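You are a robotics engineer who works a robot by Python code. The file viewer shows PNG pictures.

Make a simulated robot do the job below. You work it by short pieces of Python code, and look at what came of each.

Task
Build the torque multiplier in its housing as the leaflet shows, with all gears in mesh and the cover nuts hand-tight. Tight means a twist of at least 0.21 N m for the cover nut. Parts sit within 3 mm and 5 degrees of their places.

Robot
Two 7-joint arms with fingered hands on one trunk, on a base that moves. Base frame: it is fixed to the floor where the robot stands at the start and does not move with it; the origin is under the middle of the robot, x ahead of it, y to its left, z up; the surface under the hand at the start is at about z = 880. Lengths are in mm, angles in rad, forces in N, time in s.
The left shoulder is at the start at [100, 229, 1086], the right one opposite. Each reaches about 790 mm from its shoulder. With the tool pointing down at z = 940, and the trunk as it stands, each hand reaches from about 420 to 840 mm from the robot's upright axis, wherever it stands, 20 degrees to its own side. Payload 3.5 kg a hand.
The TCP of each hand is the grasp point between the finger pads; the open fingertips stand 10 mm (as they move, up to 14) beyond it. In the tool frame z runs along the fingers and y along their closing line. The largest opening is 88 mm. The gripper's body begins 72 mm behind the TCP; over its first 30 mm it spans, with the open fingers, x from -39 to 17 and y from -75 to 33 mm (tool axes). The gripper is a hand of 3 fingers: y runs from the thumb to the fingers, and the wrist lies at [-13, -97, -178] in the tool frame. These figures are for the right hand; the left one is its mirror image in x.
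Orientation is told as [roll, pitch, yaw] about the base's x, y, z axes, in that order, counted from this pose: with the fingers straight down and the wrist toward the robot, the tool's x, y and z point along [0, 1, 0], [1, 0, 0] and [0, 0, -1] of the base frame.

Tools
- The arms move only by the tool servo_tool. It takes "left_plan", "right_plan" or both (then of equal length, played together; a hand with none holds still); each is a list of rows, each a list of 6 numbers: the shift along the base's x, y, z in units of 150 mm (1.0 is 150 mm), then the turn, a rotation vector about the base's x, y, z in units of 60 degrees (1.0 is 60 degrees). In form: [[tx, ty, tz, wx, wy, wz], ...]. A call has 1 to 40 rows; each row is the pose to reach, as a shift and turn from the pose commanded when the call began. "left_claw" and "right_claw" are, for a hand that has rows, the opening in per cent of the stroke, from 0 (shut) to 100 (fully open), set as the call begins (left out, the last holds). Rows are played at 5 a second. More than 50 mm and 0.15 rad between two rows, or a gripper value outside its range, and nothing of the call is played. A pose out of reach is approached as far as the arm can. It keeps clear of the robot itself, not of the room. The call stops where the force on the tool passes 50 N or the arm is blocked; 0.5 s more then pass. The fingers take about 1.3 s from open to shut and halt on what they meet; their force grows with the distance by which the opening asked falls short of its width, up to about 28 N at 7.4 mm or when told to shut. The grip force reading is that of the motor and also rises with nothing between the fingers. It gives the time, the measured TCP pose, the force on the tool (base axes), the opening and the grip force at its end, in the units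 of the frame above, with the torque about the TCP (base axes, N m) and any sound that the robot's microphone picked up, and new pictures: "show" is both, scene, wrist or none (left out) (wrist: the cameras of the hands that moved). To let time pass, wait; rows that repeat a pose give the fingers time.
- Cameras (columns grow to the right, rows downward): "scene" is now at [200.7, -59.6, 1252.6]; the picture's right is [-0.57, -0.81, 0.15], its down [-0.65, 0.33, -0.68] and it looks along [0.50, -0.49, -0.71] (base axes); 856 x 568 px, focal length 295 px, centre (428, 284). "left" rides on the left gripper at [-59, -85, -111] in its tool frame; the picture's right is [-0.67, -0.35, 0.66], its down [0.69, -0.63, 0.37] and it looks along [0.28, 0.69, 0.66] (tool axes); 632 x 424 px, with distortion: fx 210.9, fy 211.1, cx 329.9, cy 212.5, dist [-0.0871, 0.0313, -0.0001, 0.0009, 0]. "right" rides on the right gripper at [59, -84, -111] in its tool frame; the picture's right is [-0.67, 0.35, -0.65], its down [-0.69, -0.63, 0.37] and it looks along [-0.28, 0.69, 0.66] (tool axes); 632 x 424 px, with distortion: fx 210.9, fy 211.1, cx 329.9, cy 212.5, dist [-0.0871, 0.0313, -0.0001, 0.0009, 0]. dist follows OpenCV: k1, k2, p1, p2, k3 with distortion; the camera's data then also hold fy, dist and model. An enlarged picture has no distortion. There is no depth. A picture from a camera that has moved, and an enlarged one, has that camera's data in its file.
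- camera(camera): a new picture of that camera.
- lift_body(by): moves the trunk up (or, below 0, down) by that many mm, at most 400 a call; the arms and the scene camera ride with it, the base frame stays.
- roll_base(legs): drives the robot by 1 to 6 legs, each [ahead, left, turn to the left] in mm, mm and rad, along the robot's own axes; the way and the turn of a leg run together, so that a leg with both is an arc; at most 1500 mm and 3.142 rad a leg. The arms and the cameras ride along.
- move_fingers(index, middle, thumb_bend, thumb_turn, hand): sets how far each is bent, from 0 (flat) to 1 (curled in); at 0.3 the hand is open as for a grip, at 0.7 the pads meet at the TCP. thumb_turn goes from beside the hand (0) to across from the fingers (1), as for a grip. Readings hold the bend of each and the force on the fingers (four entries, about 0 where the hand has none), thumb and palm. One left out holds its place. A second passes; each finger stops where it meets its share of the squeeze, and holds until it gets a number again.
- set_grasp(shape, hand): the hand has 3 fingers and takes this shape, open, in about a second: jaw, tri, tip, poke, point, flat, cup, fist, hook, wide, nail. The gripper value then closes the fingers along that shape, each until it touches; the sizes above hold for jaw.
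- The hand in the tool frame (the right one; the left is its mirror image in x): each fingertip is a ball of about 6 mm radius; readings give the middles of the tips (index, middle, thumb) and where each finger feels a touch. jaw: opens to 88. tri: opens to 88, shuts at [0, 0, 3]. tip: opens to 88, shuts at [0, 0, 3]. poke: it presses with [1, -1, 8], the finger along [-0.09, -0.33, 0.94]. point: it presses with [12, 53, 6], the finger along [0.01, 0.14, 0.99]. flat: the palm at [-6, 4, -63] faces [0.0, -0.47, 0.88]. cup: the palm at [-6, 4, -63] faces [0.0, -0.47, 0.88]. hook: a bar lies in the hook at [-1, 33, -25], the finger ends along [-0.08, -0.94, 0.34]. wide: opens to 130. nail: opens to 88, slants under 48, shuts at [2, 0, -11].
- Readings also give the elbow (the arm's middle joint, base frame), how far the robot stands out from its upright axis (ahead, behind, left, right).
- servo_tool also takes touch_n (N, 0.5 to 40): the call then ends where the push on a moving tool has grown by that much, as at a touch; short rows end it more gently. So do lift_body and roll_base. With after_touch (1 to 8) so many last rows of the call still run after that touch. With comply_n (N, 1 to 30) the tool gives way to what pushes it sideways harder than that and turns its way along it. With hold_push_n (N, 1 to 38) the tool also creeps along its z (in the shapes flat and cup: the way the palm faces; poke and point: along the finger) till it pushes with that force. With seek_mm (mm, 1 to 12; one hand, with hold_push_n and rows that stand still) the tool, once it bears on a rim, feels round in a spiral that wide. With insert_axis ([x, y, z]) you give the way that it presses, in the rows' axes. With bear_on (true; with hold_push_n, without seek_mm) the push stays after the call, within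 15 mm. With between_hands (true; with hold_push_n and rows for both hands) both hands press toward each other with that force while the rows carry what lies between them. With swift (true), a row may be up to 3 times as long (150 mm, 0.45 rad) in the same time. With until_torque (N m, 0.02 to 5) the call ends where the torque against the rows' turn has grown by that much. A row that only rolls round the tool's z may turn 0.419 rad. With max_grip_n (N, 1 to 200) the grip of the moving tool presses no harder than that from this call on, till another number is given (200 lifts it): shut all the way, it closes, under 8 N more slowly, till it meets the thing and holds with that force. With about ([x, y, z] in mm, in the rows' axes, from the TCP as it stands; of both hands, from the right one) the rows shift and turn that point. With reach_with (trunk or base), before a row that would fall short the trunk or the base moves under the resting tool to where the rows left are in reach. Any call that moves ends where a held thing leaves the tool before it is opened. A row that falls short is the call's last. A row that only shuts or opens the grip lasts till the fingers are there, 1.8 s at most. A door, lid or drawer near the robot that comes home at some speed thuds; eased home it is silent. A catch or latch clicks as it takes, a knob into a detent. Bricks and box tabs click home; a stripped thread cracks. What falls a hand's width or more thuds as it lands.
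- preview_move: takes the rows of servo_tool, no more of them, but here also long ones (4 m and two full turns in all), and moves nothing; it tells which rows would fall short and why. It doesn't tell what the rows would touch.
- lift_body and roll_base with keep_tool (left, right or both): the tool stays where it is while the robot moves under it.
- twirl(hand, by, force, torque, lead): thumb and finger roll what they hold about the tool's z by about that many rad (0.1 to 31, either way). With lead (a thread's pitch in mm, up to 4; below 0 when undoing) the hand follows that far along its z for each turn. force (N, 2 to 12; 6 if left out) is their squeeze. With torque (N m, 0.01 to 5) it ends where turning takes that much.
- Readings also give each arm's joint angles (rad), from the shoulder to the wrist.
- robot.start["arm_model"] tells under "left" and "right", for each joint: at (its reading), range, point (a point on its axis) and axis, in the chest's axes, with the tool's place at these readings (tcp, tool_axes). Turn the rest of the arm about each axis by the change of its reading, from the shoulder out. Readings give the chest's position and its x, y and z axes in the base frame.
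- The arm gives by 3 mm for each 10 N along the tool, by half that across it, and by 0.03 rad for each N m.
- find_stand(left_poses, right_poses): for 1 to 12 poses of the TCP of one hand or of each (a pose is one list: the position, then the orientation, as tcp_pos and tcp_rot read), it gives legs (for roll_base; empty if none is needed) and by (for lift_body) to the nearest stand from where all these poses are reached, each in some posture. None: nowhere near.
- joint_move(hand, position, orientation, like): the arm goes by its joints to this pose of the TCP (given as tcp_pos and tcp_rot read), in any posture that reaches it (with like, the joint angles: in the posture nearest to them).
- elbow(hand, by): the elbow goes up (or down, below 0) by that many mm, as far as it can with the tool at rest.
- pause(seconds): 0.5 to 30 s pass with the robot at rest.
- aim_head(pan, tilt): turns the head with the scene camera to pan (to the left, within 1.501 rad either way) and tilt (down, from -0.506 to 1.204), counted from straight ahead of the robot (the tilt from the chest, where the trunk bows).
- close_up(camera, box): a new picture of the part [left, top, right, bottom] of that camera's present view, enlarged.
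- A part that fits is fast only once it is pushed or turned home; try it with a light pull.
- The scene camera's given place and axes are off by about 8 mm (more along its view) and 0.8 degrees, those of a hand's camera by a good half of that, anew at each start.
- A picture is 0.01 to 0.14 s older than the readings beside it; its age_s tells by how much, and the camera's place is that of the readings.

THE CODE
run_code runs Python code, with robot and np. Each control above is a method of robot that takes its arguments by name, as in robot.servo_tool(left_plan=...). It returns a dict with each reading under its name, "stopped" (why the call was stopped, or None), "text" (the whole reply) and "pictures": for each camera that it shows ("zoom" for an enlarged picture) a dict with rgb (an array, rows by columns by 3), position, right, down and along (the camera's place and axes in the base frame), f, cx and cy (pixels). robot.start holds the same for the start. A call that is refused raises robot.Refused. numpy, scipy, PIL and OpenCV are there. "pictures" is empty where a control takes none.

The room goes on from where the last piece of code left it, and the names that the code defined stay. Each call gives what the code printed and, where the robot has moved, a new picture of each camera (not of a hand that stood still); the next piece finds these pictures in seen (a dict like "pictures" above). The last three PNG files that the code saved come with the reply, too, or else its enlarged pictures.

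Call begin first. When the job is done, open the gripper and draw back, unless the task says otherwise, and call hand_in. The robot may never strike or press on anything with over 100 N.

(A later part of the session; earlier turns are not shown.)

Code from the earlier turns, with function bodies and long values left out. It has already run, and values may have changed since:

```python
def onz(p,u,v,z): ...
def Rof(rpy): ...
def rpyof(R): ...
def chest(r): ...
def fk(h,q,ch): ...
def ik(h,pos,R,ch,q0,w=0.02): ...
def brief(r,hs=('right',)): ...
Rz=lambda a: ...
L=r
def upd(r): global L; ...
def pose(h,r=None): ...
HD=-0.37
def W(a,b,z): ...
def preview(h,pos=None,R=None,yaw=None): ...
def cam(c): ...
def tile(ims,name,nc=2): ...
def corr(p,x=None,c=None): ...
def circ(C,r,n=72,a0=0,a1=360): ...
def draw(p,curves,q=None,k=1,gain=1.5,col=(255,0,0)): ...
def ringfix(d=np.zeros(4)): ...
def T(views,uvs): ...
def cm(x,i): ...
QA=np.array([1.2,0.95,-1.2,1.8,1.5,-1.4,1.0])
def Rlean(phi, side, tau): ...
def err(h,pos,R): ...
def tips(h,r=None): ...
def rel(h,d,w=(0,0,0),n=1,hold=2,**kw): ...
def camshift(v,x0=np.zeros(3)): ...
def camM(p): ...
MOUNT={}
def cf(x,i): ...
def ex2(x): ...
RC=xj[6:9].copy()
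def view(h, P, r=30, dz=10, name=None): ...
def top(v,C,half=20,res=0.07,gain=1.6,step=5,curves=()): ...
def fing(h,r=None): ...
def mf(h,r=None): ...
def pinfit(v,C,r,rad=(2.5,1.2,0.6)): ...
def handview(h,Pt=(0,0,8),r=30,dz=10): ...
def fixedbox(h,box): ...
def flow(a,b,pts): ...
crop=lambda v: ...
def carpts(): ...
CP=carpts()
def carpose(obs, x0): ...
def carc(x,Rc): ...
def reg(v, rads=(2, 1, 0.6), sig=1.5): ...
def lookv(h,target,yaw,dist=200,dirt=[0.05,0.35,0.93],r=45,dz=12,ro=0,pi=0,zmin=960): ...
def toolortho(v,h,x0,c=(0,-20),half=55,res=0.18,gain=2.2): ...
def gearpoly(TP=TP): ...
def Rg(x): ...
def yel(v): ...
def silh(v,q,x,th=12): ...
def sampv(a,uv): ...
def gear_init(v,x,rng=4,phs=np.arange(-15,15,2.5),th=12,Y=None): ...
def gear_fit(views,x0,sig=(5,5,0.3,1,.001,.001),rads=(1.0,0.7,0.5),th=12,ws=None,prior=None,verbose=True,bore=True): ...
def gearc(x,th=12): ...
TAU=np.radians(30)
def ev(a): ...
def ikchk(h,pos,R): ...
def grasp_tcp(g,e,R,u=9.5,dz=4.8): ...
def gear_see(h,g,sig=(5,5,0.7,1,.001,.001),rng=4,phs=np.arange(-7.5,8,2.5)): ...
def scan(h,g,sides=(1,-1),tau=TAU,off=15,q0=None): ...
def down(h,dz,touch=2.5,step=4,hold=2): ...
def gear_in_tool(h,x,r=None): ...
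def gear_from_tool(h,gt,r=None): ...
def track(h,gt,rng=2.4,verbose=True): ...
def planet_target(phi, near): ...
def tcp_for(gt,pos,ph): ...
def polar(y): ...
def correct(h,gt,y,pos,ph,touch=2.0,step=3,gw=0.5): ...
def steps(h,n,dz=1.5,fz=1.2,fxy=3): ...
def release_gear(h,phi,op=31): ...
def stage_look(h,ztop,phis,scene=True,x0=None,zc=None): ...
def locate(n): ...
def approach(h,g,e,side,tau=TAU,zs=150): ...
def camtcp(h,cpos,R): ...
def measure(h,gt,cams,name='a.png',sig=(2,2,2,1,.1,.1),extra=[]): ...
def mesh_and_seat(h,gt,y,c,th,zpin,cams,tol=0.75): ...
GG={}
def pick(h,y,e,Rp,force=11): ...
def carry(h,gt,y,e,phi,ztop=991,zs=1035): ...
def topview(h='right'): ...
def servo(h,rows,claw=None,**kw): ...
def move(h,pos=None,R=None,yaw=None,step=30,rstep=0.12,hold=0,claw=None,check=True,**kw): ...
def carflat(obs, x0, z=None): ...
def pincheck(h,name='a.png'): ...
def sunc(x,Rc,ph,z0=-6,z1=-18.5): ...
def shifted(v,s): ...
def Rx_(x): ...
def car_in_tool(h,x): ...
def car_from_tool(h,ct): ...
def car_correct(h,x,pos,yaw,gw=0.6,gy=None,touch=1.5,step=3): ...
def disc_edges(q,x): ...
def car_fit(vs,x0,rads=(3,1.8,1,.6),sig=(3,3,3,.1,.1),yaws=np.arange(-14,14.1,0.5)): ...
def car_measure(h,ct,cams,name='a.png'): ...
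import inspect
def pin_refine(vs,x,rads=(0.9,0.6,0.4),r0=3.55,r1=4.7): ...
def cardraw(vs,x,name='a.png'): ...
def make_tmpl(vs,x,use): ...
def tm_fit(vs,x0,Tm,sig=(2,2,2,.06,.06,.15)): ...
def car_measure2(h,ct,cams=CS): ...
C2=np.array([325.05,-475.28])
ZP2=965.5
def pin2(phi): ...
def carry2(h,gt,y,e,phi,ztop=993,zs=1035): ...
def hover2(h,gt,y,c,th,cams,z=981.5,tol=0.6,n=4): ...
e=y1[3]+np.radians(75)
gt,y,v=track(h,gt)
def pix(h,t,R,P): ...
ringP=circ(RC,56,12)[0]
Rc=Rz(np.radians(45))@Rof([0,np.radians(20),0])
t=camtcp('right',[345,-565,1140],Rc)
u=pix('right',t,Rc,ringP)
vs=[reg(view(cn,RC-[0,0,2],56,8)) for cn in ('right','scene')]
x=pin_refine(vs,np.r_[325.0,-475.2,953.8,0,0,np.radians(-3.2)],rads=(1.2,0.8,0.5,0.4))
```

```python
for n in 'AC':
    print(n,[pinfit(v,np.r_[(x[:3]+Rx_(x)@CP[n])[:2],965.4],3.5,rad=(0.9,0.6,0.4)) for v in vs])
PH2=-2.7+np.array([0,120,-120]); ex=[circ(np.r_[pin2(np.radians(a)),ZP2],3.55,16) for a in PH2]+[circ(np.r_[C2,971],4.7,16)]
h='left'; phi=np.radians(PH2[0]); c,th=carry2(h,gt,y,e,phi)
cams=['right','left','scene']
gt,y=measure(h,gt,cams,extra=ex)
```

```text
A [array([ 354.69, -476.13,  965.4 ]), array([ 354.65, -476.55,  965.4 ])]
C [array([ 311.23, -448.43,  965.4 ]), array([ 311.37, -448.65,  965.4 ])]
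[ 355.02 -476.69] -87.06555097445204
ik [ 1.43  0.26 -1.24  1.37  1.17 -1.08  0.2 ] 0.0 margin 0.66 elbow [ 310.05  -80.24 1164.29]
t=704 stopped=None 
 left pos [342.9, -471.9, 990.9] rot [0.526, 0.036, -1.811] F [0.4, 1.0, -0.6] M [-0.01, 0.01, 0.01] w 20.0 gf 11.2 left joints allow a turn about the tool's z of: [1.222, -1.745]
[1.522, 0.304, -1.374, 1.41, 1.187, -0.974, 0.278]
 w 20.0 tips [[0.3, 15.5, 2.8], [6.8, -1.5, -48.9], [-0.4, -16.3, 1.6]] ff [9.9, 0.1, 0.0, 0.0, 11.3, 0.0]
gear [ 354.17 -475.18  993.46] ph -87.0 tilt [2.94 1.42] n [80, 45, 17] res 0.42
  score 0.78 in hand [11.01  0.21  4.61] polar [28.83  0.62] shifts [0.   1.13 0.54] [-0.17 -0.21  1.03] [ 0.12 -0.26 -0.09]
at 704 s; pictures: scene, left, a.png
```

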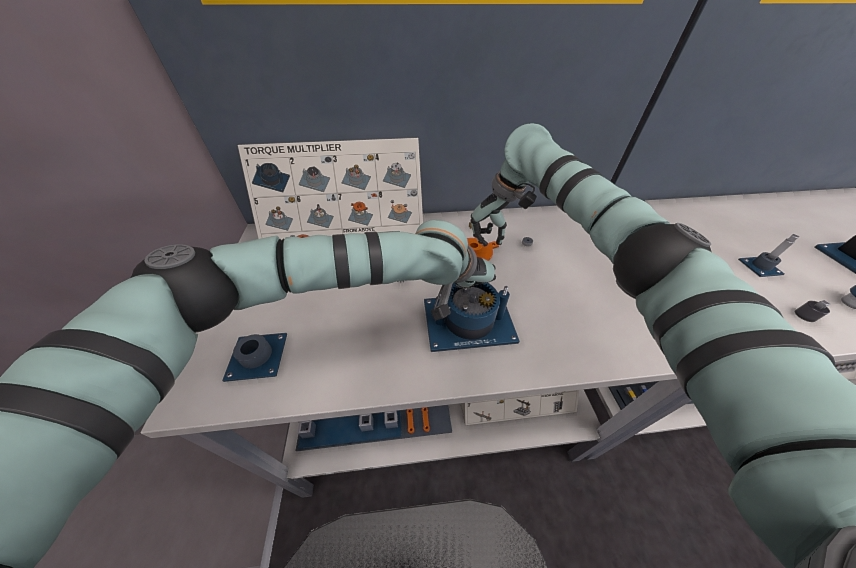

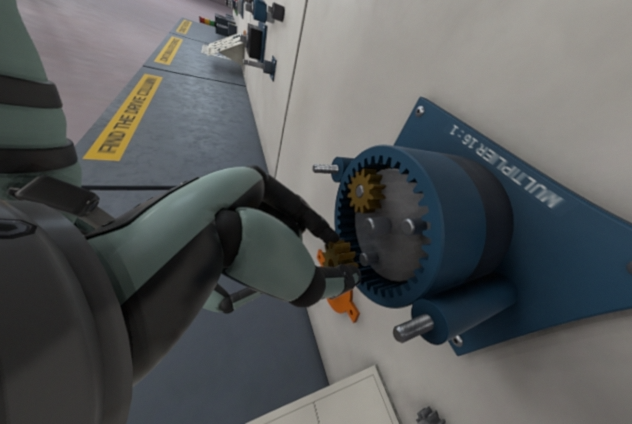

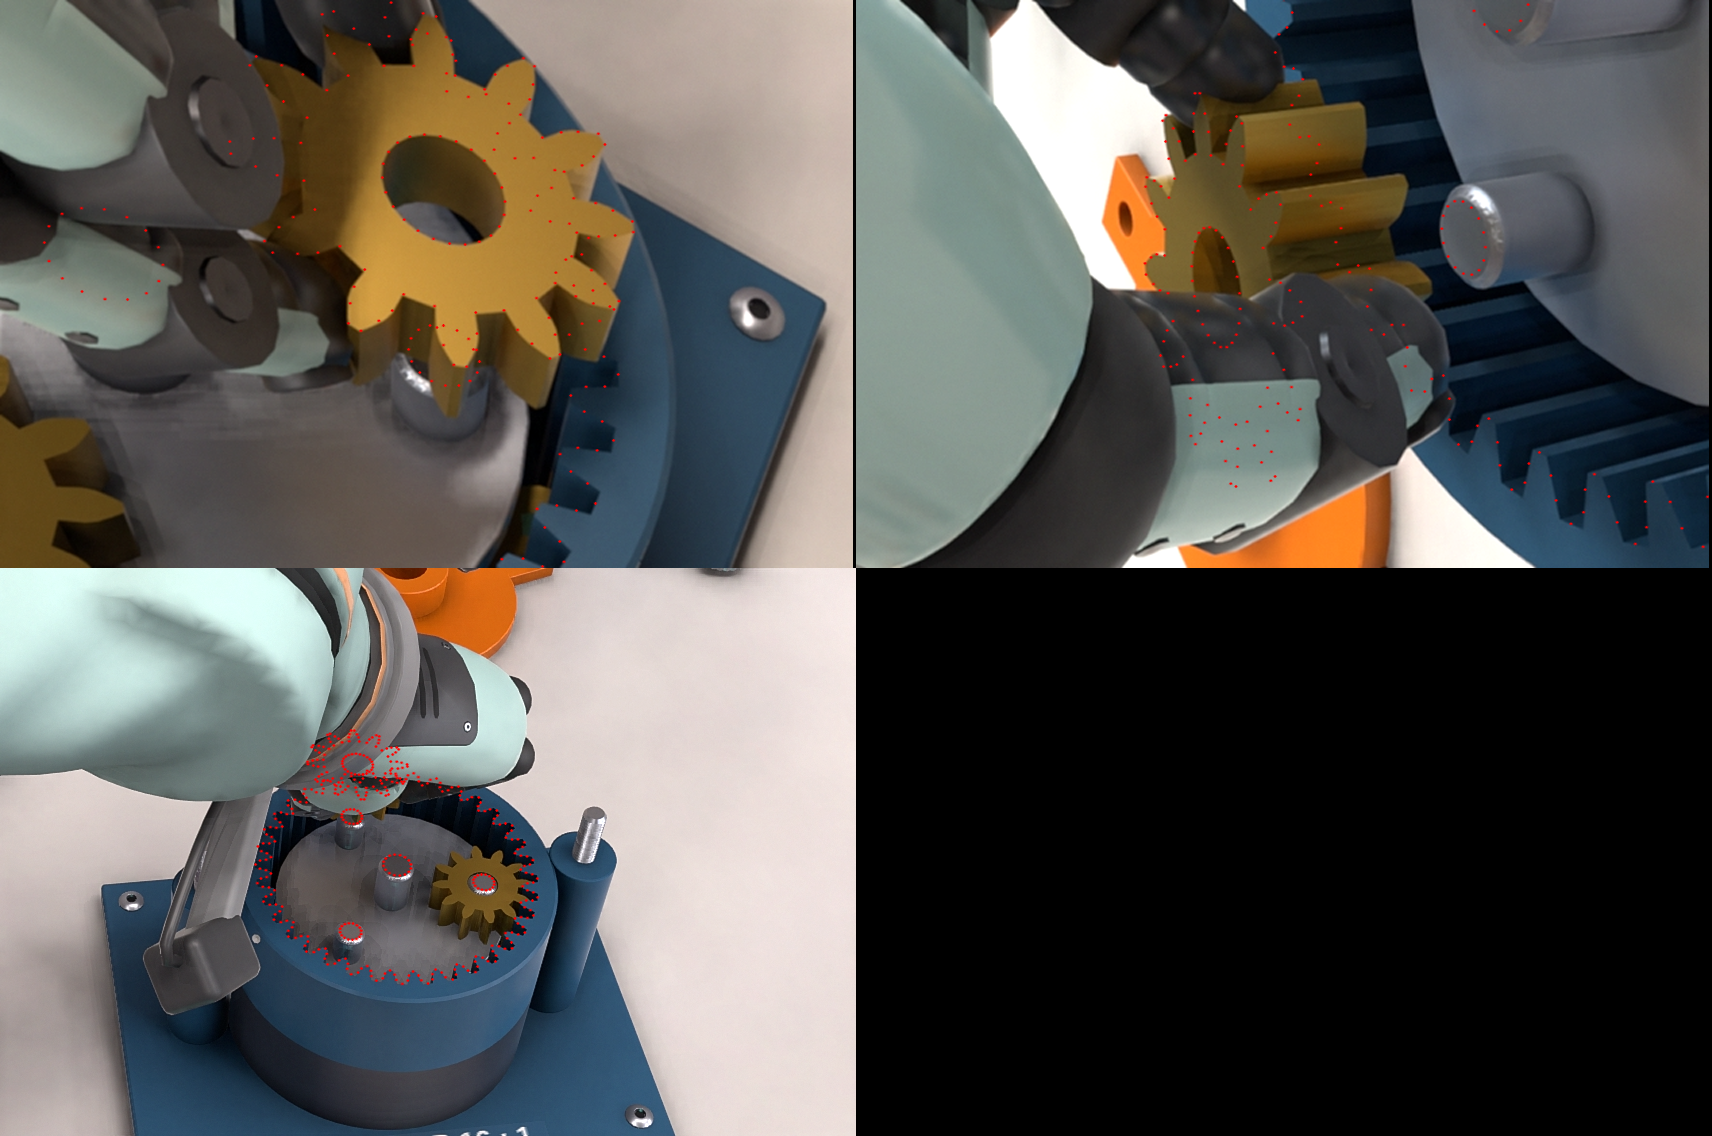

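```python
c=np.array([354.8,-476.55]); cams=['right','left']
gt,y=hover2(h,gt,y,c,th,cams)
```

```text
correct d [  0.66  -1.42 -12.27] w [-2.06 -1.   -0.02]
  -> None [-0.17 -0.19 -0.55] [10.0, 0.1, 0.0, 0.0, 11.3, 0.0]
gear [ 355.93 -478.06  981.55] ph -86.9 tilt [1.07 0.45] n [75, 44] res 0.41
  score 0.76 in hand [11.03  0.19  4.64] polar [30.7  -4.79] shifts [-0.    1.18  0.55] [-0.4  -0.05  0.12]
  off [ 1.04 -1.29] dph 0.2
correct d [-1.11  1.51 -0.15] w [-0.75 -0.32 -0.12]
  -> None [ 0.23 -0.1  -0.59] [10.1, 0.0, 0.0, 0.1, 11.3, 0.0]
gear [ 354.07 -476.35  981.2 ] ph -86.9 tilt [0.58 0.39] n [77, 45] res 0.38
  score 0.81 in hand [11.08  0.39  4.75] polar [28.74 -1.71] shifts [-0.    1.18  0.54] [-0.52  0.04  0.57]
  off [-0.81  0.32] dph 0.2
correct d [ 0.74 -0.19  0.22] w [-0.41 -0.28 -0.13]
  -> None [ 0.16  0.04 -0.32] [10.0, 0.0, 0.0, 0.1, 11.3, 0.0]
gear [ 354.61 -476.54  981.45] ph -87.4 tilt [0.28 0.  ] n [77, 45] res 0.40
  score 0.81 in hand [10.96  0.26  4.57] polar [29.29 -2.04] shifts [0.01 1.12 0.52] [-0.28 -0.04  0.33]
  off [-0.19  0.07] dph -0.3
at 708 s; pictures: scene, left, a.png
```

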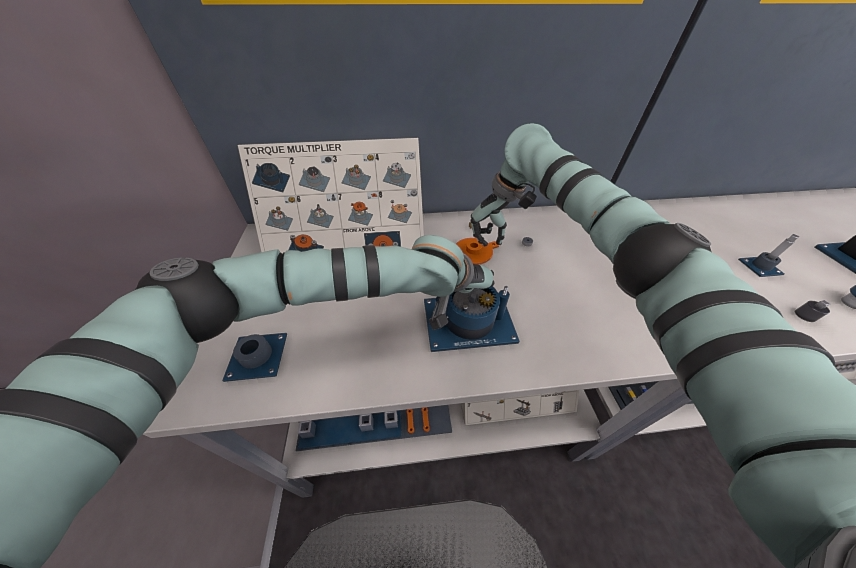

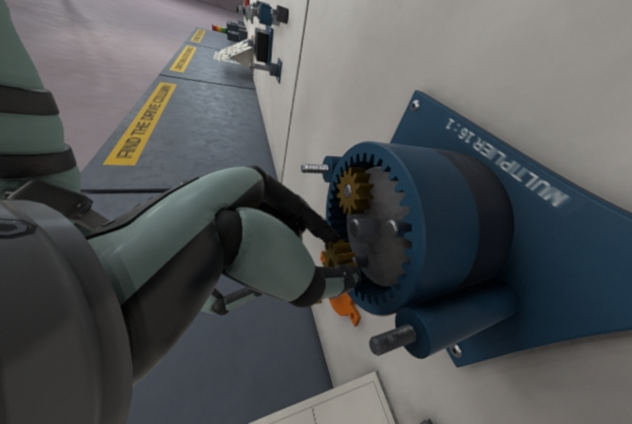

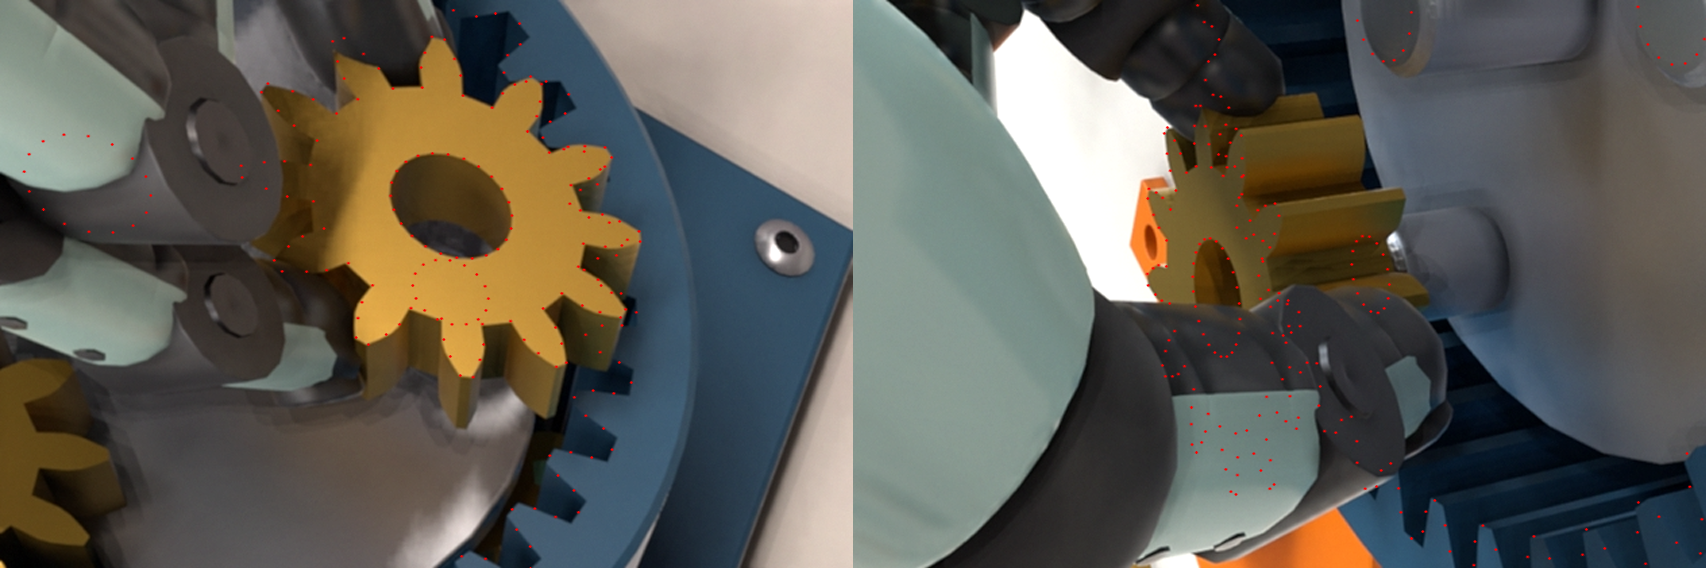

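```python
ok=steps(h,5); gt,y=measure(h,gt,cams,extra=ex); print(ok,y[:2]-c)
if ok and y[2]<976:
    ok=steps(h,7,fz=0.6); gt,y=measure(h,gt,cams,extra=ex); print(ok,y[:2]-c)
```

```text
[342.9, -472.5, 977.3] [ 0.15 -0.13 -0.2 ] [10.0, 0.0, 0.1, 0.1, 11.3, 0.0] 20.0
[342.5, -472.6, 975.3] [ 0.08 -0.23 -0.8 ] [10.0, 0.0, 0.0, 0.0, 11.4, 0.1] 20.0
[343.5, -471.5, 975.5] [-0.24  0.5  -0.61] [10.0, 0.1, 0.1, 0.1, 11.3, 0.0] 20.0
[343.6, -472.2, 973.6] [-0.12 -0.47 -0.3 ] [10.2, 0.0, 0.0, 0.0, 11.2, 0.1] 19.9
[341.6, -473.6, 970.7] [-0.06  0.1  -0.9 ] [10.0, 0.1, 0.0, 0.0, 11.3, 0.0] 19.9
gear [ 354.58 -476.25  973.72] ph -88.1 tilt [ 1.61 -0.64] n [78, 9] res 0.54
  score 0.74 in hand [12.06 -1.58  3.88] polar [29.25 -1.49] shifts [0.03 1.16 0.57] [ 0.7  -1.21 -0.15]
True [-0.22  0.3 ]
[343.2, -473.0, 969.4] [-0.31  0.07 -0.49] [10.0, 0.0, 0.0, 0.0, 11.5, 0.1] 19.9
[344.0, -474.2, 968.0] [ 0.07 -0.22 -0.84] [10.0, 0.0, 0.0, 0.1, 11.4, 0.1] 19.9
[344.0, -472.1, 969.4] [-0.39 -0.19 -0.1 ] [10.1, 0.1, 0.0, 0.0, 11.5, 0.0] 19.9
[344.7, -473.8, 966.4] [-0.18 -0.48 -0.27] [10.2, 0.1, 0.0, 0.0, 11.4, 0.0] 19.9
[343.4, -473.0, 964.7] [ 0.25 -0.35 -0.53] [10.2, 0.0, 0.0, 0.1, 11.5, 0.0] 19.9
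[344.3, -472.4, 963.0] [-0.11 -0.56 -0.44] [10.3, 0.1, 0.0, 0.0, 11.4, 0.1] 19.9
[343.8, -472.0, 962.6] [ 0.49 -0.18  3.15] [10.5, 0.1, 0.1, 0.0, 12.8, 0.1] 19.6
gear [ 354.93 -476.13  965.58] ph -88.3 tilt [ 0.85 -0.09] n [71, 32] res 0.43
  score 0.68 in hand [11.48  0.67  4.49] polar [29.59 -1.23] shifts [0.08 1.17 0.63] [-0.43 -0.52  0.58]
False [0.13 0.42]
at 719 s; pictures: scene, left, a.png
```

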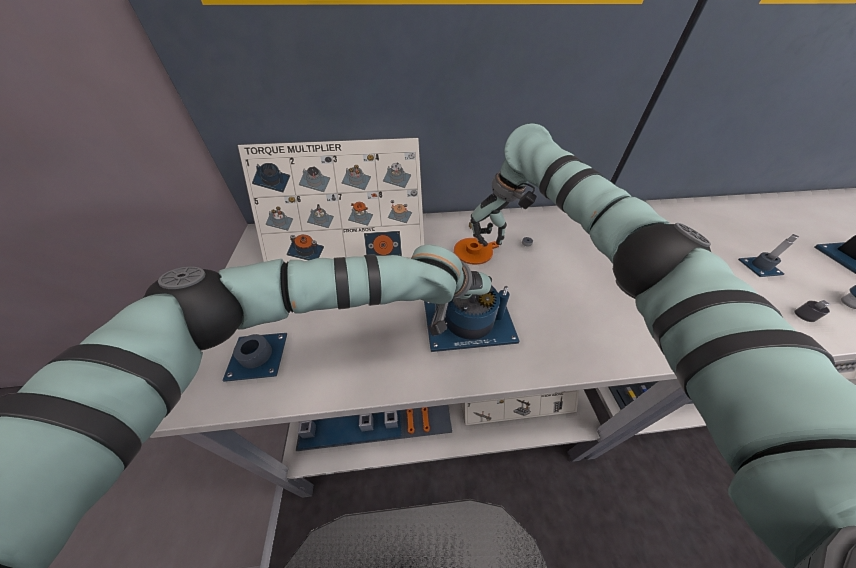

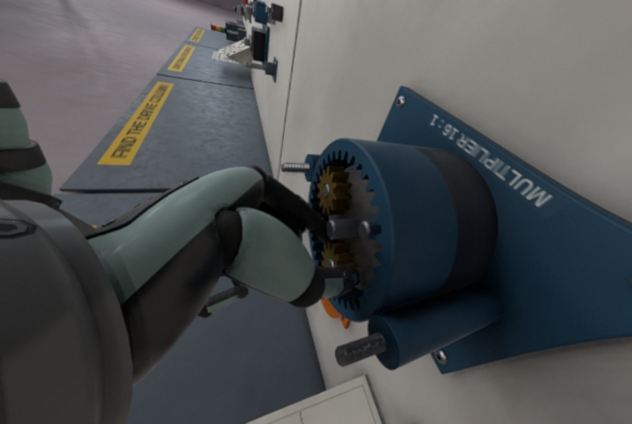

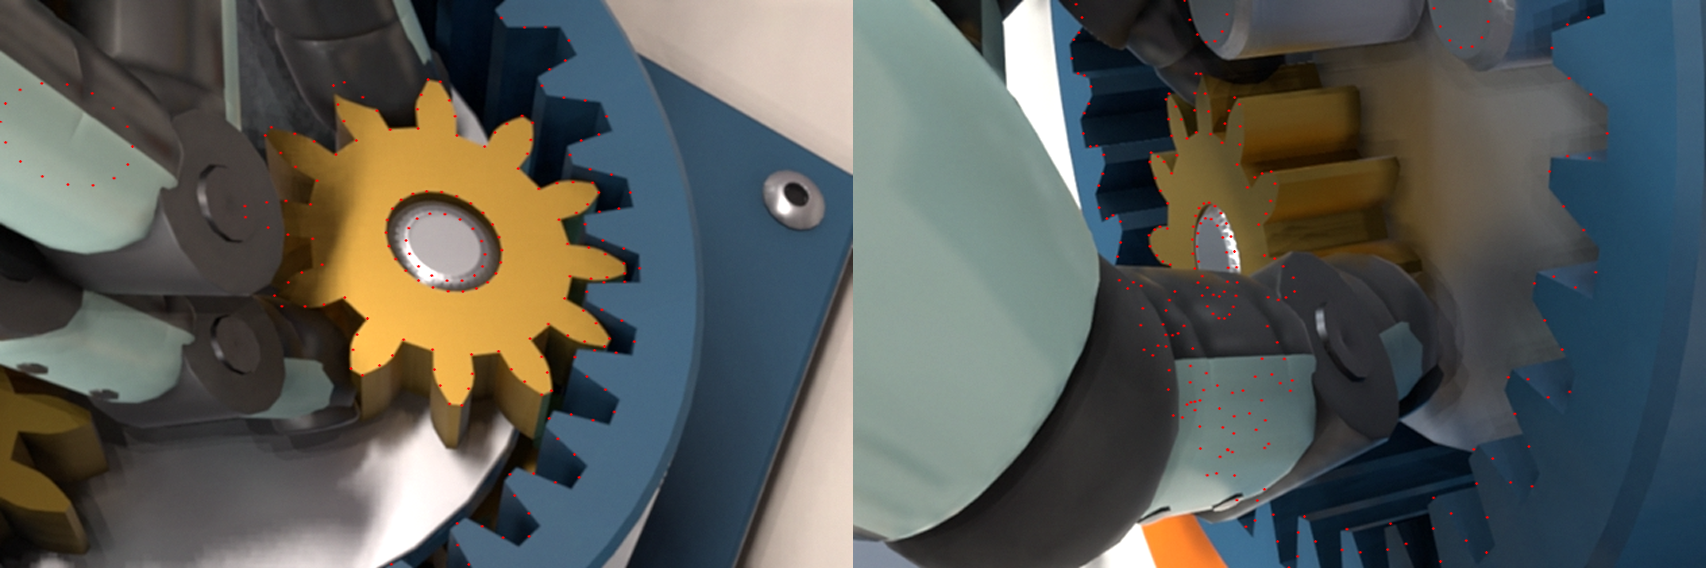

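```python
release_gear(h,phi,op=35)
p,R=pose(h); r=move(h,[400,-300,1070],Rof([0,0,-0.9]),step=25)
ys,vs=stage_look('right',965.5,[-2.5,-123]); tile([draw(v,sum([gearc(y_) for y_ in ys],[])+ex,None,1.35 if i==0 else 1,1.3) for i,v in enumerate(vs)],'a.png')
g=GG['g4']
for k in range(0,5):
    e=g[3]+np.radians(15+30*k); R=Rlean(e,-1,TAU); t=grasp_tcp(g,e,R)
    fs=robot.find_stand(right_poses=[list(map(float,np.r_[t,rpyof(R)])),list(map(float,np.r_[t+[0,0,120],rpyof(R)]))])
    print('e %.0f'%np.degrees(e),fs['text'][:300])
print([l for l in L['text'].split('\n') if l.startswith(('trunk','robot x','stands','chest'))])
```

```text
[0.26 0.06 1.81]
 w 29.2 tips [[-1.3, 17.6, 2.7], [6.4, -2.9, -44.5], [-0.1, -18.1, 2.1]] ff [1.2, 0.0, 0.1, 0.0, 1.6, 0.0]
[-0.25  0.25  0.16] [0.0, 0.0, 0.0, 0.0, 0.0, 0.1]
[-0.18  0.09  0.09] [0.0, 0.0, 0.0, 0.0, 0.1, 0.1]
gear [ 354.77 -476.04  965.45] ph 0.3 tilt [0.2  0.07] n [86, 83] res 0.28
   polar [29.43 -1.06] mesh err 0.7 score 0.81
gear [ 308.77 -500.04  965.45] ph 4.0 tilt [0.22 0.27] n [65, 78] res 0.26
   polar [  29.61 -124.03] mesh err -1.5 score 0.65
e 24 legs: [[225.0, 0.0, 0.0]]
by: 0.0
e 54 legs: [[225.0, 0.0, 0.0]]
by: -100.0
e 84 legs: [[225.0, 0.0, 0.0], [0.0, 0.0, 0.262]]
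by: -100.0
e 114 legs: [[225.0, -150.0, 0.0], [0.0, 0.0, 0.524]]
by: -100.0
e 144 legs: [[225.0, -150.0, 0.0], [0.0, 0.0, 0.524]]
by: -100.0
['trunk travel left (down, up): [-293.0, 162.0]', 'robot x, y, heading: [-91.7, -150.2, -0.368]', 'stands out: [682.0, 257.0, 421.0, 384.0]', 'chest position: [-93.3, -146.2, 1216.7]', 'chest axes: [[0.9282, -0.3645, -0.0749], [0.3656, 0.9308, 0.0], [0.0697, -0.0274, 0.9972]]']
at 728 s; pictures: scene, left, a.png
```

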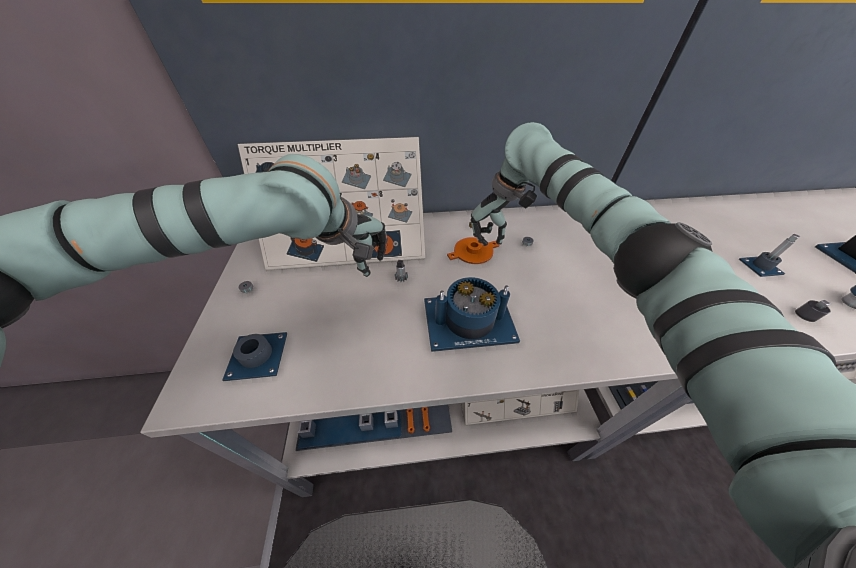

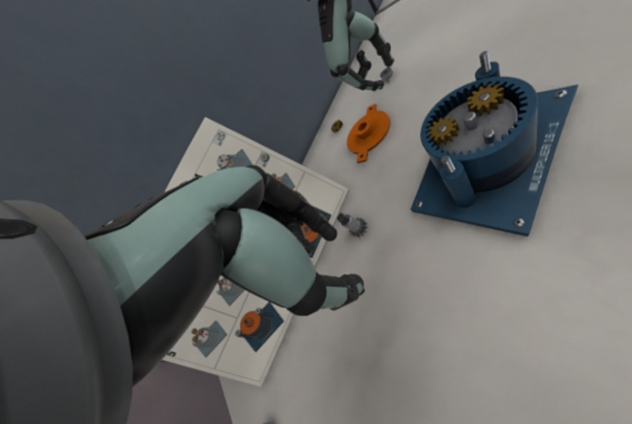

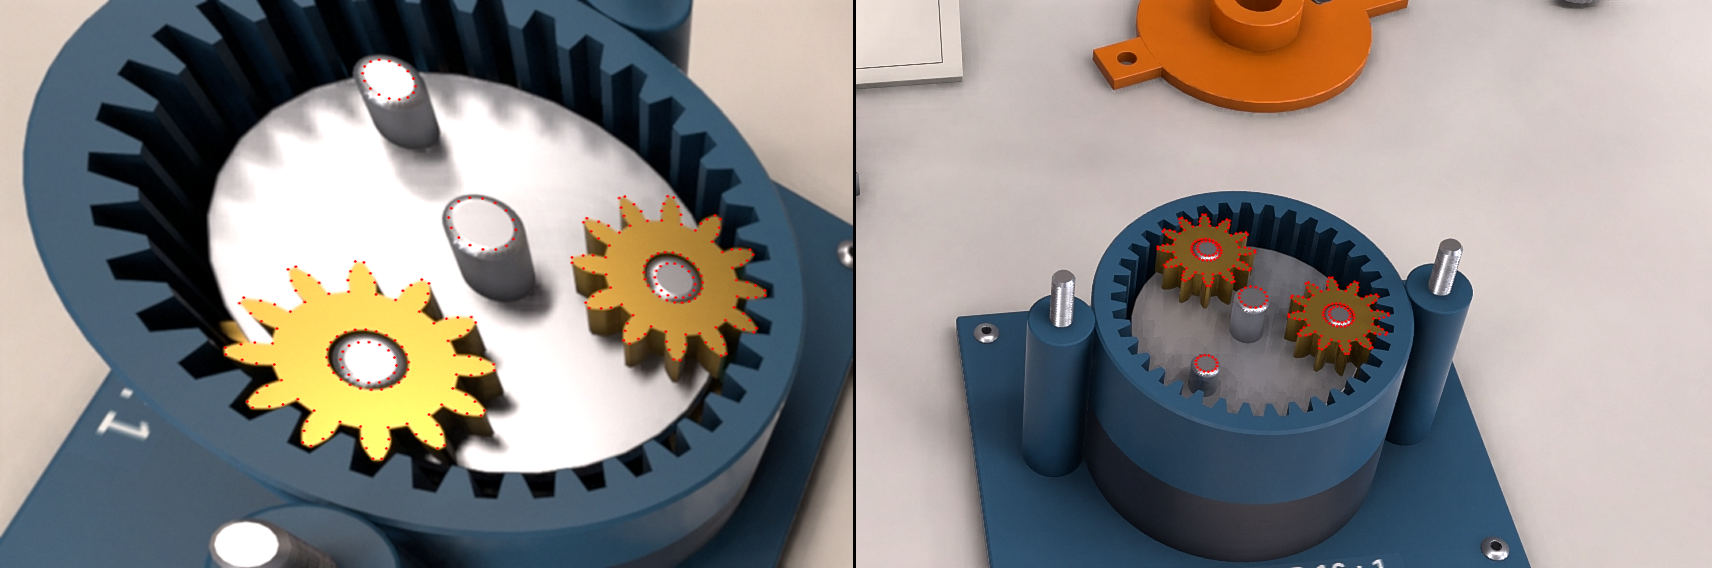

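```python
def inW(P): return Rz(HD).T@(np.array(P,float)-[-91.8,-150.5,0])
sc=cam('scene'); sc['cam']='scene'; q=corr(sc)
for nm,(u,v,z) in dict(edgeL=(145,432,880.5),edgeM=(450,398,880.5),edgeR=(740,370,880.5),back=(500,208,880.5),legL=(305,494,0),legR=(575,458,0),shelf=(450,460,250),base=(450,501,300),base2=(450,501,200)).items():
    print(nm,inW(onz(q,u,v,z)).round())
print('cam',inW(q['position']))
J=fk('right',np.array(L['right_joint angles']),chest(L))[2]; print([inW(j).round() for j in J])
print(robot.start['text'][:1500])
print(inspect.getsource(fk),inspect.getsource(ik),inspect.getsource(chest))
g=GG['g4']; print(inW(g[:3]))
for e in (-6,24,54,84):
    R=Rlean(np.radians(e),-1,TAU); t=grasp_tcp(g,np.radians(e),R); print(e,preview('right',t,R)[:330])
for pi_ in (-20,-35):
    R=Rz(HD)@Rof([0,np.radians(pi_),0]); print(pi_,preview('right',g[:3],R)[:330])
```

```text
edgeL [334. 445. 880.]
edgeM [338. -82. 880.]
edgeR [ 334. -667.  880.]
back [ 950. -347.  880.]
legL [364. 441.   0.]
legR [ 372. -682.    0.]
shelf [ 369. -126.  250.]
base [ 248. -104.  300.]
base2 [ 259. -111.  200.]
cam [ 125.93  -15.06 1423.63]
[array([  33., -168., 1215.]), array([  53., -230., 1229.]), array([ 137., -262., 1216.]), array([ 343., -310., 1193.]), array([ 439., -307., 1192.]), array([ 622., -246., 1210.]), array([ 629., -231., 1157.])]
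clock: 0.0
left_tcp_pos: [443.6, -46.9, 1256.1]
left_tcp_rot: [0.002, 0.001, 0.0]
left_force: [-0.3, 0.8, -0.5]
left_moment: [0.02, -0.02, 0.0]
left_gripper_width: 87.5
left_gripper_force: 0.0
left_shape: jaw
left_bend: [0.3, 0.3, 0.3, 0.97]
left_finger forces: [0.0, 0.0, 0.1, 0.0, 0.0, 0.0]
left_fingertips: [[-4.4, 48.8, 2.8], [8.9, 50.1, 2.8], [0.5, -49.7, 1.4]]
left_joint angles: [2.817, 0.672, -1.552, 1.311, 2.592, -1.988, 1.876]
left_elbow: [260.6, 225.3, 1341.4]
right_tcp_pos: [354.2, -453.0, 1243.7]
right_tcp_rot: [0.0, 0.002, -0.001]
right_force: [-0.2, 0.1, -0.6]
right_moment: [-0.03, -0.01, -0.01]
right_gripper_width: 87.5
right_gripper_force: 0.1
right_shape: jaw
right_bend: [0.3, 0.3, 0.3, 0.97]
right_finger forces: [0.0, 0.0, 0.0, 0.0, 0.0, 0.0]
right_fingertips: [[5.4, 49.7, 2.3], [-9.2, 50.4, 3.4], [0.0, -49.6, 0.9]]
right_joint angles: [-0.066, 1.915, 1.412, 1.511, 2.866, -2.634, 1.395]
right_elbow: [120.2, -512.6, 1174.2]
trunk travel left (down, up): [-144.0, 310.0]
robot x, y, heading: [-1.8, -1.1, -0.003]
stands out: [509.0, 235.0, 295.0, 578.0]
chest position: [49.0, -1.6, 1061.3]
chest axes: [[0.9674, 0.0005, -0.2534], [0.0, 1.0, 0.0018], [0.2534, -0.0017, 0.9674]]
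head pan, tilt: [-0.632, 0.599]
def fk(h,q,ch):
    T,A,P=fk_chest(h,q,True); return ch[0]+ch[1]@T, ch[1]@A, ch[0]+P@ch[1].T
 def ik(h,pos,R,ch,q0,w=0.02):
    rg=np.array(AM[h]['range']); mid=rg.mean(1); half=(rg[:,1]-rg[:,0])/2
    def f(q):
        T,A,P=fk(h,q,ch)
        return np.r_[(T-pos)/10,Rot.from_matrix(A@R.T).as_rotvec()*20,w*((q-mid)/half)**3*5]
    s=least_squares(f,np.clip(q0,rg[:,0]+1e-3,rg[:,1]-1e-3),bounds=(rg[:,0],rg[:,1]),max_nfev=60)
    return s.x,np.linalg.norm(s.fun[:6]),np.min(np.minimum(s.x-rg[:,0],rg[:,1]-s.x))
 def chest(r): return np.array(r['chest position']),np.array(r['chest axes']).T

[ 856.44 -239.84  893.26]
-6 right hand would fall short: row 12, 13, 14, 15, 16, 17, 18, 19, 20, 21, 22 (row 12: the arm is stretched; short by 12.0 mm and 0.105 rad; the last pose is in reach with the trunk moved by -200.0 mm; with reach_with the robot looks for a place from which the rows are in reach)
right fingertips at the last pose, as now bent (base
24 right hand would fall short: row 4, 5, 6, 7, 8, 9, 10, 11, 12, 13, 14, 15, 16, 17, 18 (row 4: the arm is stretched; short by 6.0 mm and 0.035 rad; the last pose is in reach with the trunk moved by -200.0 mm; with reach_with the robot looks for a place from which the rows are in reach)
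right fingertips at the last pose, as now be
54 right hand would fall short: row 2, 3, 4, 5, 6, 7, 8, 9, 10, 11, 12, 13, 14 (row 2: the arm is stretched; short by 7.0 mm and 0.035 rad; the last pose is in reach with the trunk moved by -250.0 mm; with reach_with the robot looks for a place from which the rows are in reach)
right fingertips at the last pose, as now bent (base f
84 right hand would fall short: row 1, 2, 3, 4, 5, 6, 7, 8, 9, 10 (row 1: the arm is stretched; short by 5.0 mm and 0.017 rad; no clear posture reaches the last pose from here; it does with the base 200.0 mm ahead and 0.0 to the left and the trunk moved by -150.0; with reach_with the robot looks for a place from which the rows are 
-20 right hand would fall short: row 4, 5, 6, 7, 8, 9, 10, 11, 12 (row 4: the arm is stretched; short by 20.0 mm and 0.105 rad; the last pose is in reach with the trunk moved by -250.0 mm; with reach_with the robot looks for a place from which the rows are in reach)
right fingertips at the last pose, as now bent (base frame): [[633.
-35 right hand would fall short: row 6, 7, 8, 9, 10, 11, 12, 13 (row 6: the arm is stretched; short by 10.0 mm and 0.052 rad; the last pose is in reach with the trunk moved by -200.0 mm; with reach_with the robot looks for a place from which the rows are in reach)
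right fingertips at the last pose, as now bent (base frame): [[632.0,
at 728 s; pictures: scene
```

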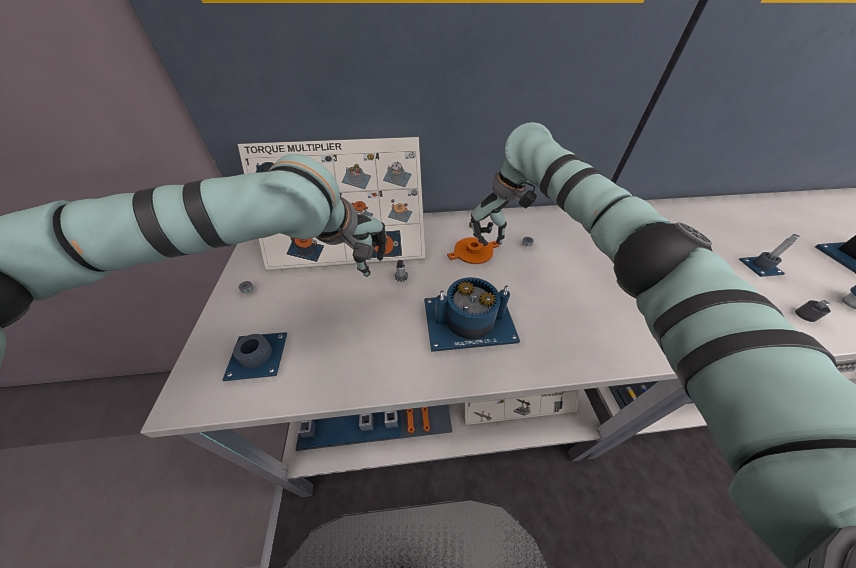

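```python
r=move('left',W(480,230,1140),Rof([0,0,HD-0.2]),step=30)
p,R=pose('right'); r=move('right',p+[0,0,60],step=20); r=move('right',W(560,-300,1130),Rof([0,0,HD]),step=30,hold=1)
r=upd(robot.lift_body(by=-150,keep_tool='both')); brief(r,('left','right'))
def body():
    print([l for l in L['text'].split('\n') if l.startswith(('trunk','robot x','stands','chest'))])
    for h in ('left','right'):
        J=fk(h,np.array(L[h+'_joint angles']),chest(L))[2]; print(h,L[h+'_joint angles'],[inW(J[i]).round() for i in (1,3,5)],'tcp',inW(pose(h)[0]).round())
body()
```

```text
t=737 stopped=None 
 left pos [437.8, -108.7, 1140.0] rot [0.003, -0.008, -0.566] F [-0.5, 0.3, 0.4] M [0.01, 0.0, -0.01] w 31.7 gf 0.0
 right pos [321.1, -634.4, 1132.7] rot [0.001, -0.003, -0.367] F [-0.7, -0.4, -0.3] M [-0.03, 0.0, 0.01] w 19.1 gf 0.0
['trunk travel left (down, up): [-143.0, 312.0]', 'robot x, y, heading: [-91.7, -150.2, -0.368]', 'stands out: [597.0, 257.0, 542.0, 541.0]', 'chest position: [-44.3, -165.6, 1061.2]', 'chest axes: [[0.9003, -0.3536, -0.2537], [0.3656, 0.9308, 0.0001], [0.2361, -0.0929, 0.9673]]']
left [2.037, 1.55, -1.002, 1.998, 2.295, -1.861, 1.393] [array([ 111.,  237., 1074.]), array([ 244.,  482., 1191.]), array([ 382.,  265., 1319.])] tcp [ 479.  230. 1140.]
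right [1.789, 1.44, -0.812, 1.684, 2.126, -1.976, 1.316] [array([ 109., -228., 1070.]), array([ 272., -467., 1159.]), array([ 459., -312., 1314.])] tcp [ 560. -302. 1133.]
at 737 s; pictures: scene, right, left
```

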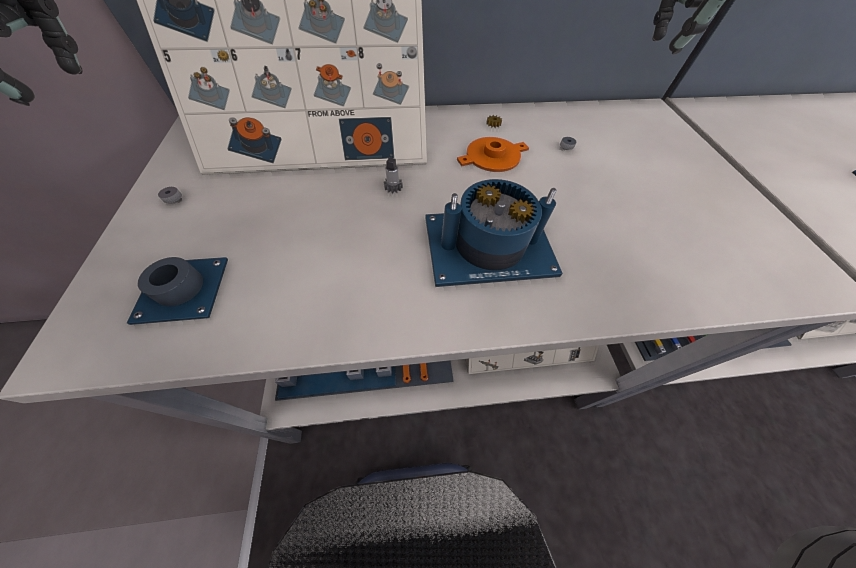

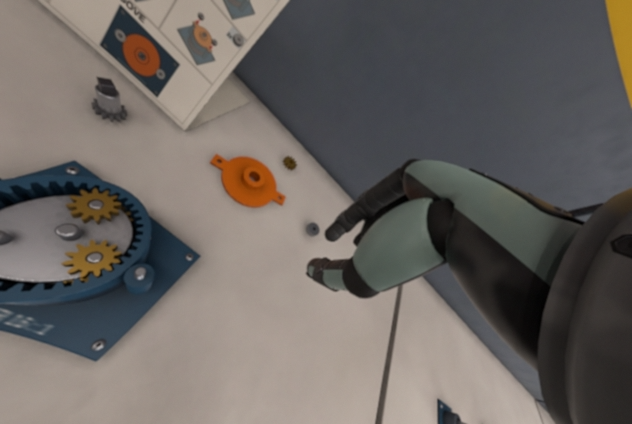

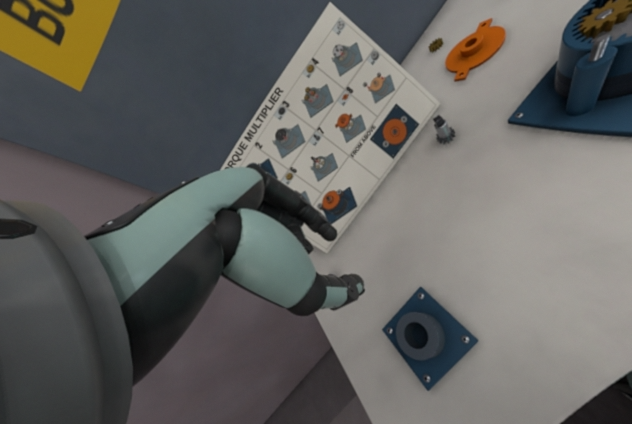

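```python
r=upd(robot.roll_base(legs=[[60,0,0]])); brief(r,()); body()
vsn=reg(view('scene',RC,56,10),rads=(5,3,1.5,0.6),sig=5); print(vsn['shift'])
y4,v4=locate('g4')
tile([draw(vsn,ringfix()[:1],None,1,1.3),draw(v4,gearc(y4),None,1,1.3)],'a.png')
scan('right',GG['g4'])
```

```text
t=739 stopped=None 
['trunk travel left (down, up): [-144.0, 310.0]', 'robot x, y, heading: [-33.1, -171.0, -0.373]', 'stands out: [598.0, 244.0, 542.0, 541.0]', 'chest position: [13.9, -188.6, 1060.1]', 'chest axes: [[0.9001, -0.3535, -0.2547], [0.3656, 0.9308, 0.0001], [0.237, -0.0932, 0.967]]']
left [2.037, 1.552, -1.002, 2.002, 2.295, -1.861, 1.393] [array([ 173.,  236., 1073.]), array([ 306.,  482., 1189.]), array([ 444.,  265., 1317.])] tcp [ 541.  231. 1139.]
right [1.787, 1.442, -0.812, 1.686, 2.128, -1.976, 1.318] [array([ 172., -229., 1069.]), array([ 335., -468., 1158.]), array([ 521., -313., 1312.])] tcp [ 621. -301. 1132.]
[ 0.22 -0.3   0.43]
gear [ 619.57 -683.53  893.18] ph 9.1 tilt [0.01 0.01] n [89] res 0.30
g4 score 0.59
side 1 k -4 e -96 [ 1.59  0.54 -0.84  0.71  0.96 -1.3   0.44] m 0.67 elbow [ 246. -574. 1028.]
side 1 k -3 e -66 [ 1.42  0.63 -0.53  0.88  1.17 -1.2  -0.29] m 0.85 elbow [ 215. -609.  995.]
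side 1 k -2 e -36 [ 1.49  0.49  0.07  0.54  1.29 -1.47 -1.16] m 0.50 elbow [ 236. -584. 1009.]
side -1 k 0 e 24 [ 1.28  0.48 -0.15  1.01  0.67 -1.46  1.6 ] m 0.89 elbow [ 212. -589.  948.]
side -1 k 1 e 54 [ 1.39  0.58 -0.15  0.68  1.16 -1.24  0.77] m 0.65 elbow [ 216. -606.  989.]
at 739 s; pictures: scene, right, left, a.png
```

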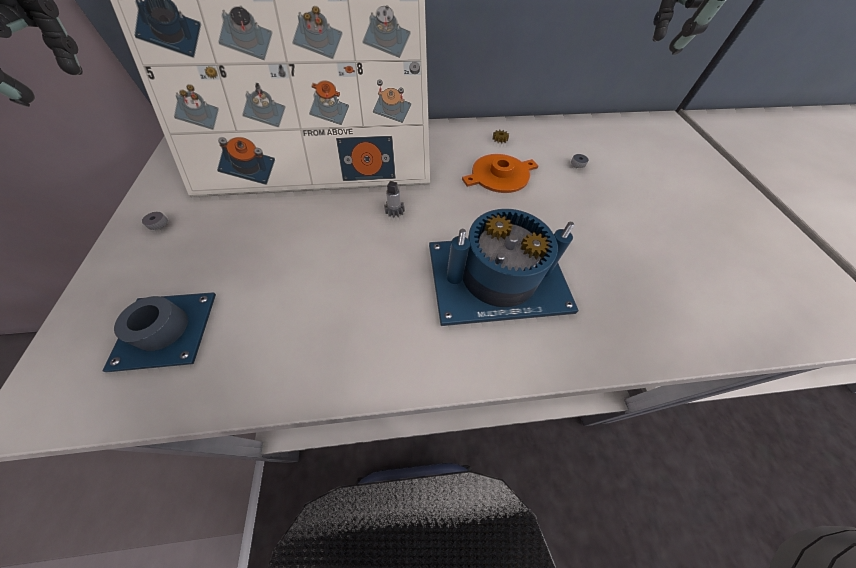

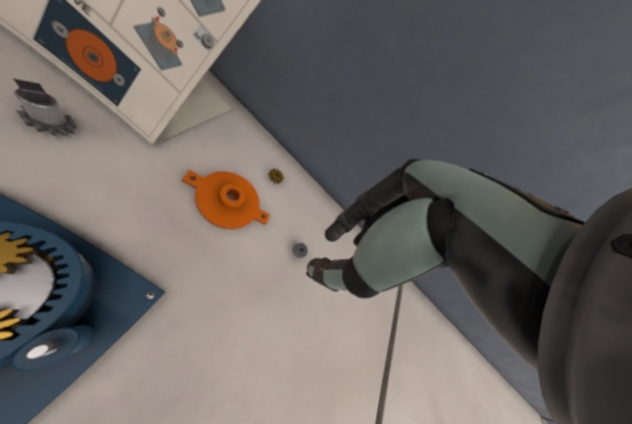

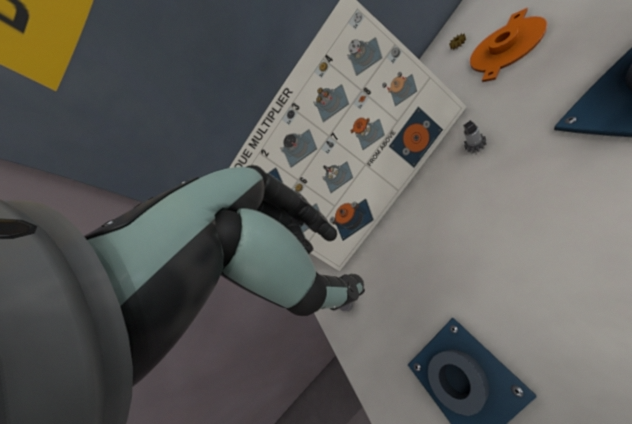

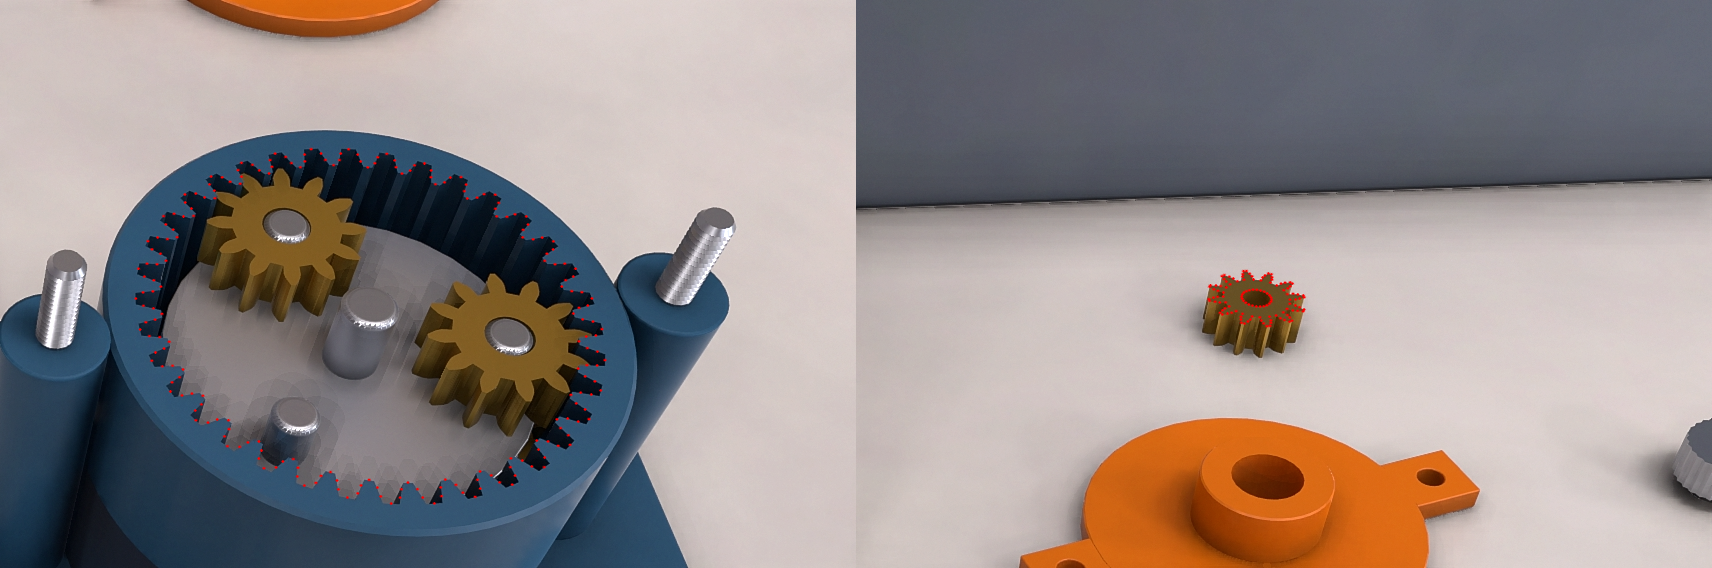

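```python
def clear(h,q=None):
    J=fk(h,np.array(L[h+'_joint angles']) if q is None else q,chest(L))[2]; s=np.linspace(0,1,30)[:,None]
    A=np.r_[J[1]+(J[3]-J[1])*s,J[3]+(J[5]-J[3])*s]; O=np.r_[[[348.5,-414.7,989],[302.1,-536.4,989],[325,-475,1010]],circ(RC,54,24)[0]]
    d=np.linalg.norm(A[:,None]-O[None],axis=2); print(' arm axis to work %.0f mm, lowest z %.0f'%(d.min(),A[:,2].min()),'elbow',inW(J[3]).round(),'wrist',inW(J[5]).round()); return d.min()
h='right'; g=GG['g4']; e=g[3]+np.radians(45); Rp=Rlean(e,-1,TAU); t=grasp_tcp(g,e,Rp)
print(preview(h,t+[0,0,130],Rp)[:200]); print(preview(h,t,Rp)[:200])
r=move(h,t+[0,0,130],Rp,claw=42,step=25,hold=1); print(L['right_joint angles']); clear(h)
r=move(h,t+[0,0,70],Rp,step=15,hold=1); print(L['right_joint angles']); clear(h)
```

```text
every row is in reach
right fingertips at the last pose, as now bent (base frame): [[627.0, -701.0, 1017.0], [597.0, -712.0, 1051.0], [602.0, -683.0, 1018.0]]
every row is in reach
right fingertips at the last pose, as now bent (base frame): [[627.0, -701.0, 887.0], [597.0, -712.0, 921.0], [602.0, -683.0, 888.0]]
[1.719, 0.785, -0.737, 0.606, 1.676, -1.299, 0.906]
 arm axis to work 159 mm, lowest z 1068 elbow [ 456. -329. 1093.] wrist [ 732. -322. 1171.]
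[1.583, 0.796, -0.737, 0.724, 1.614, -1.178, 0.916]
 arm axis to work 145 mm, lowest z 1056 elbow [ 451. -344. 1056.] wrist [ 732. -319. 1112.]
at 744 s; pictures: scene, right
```

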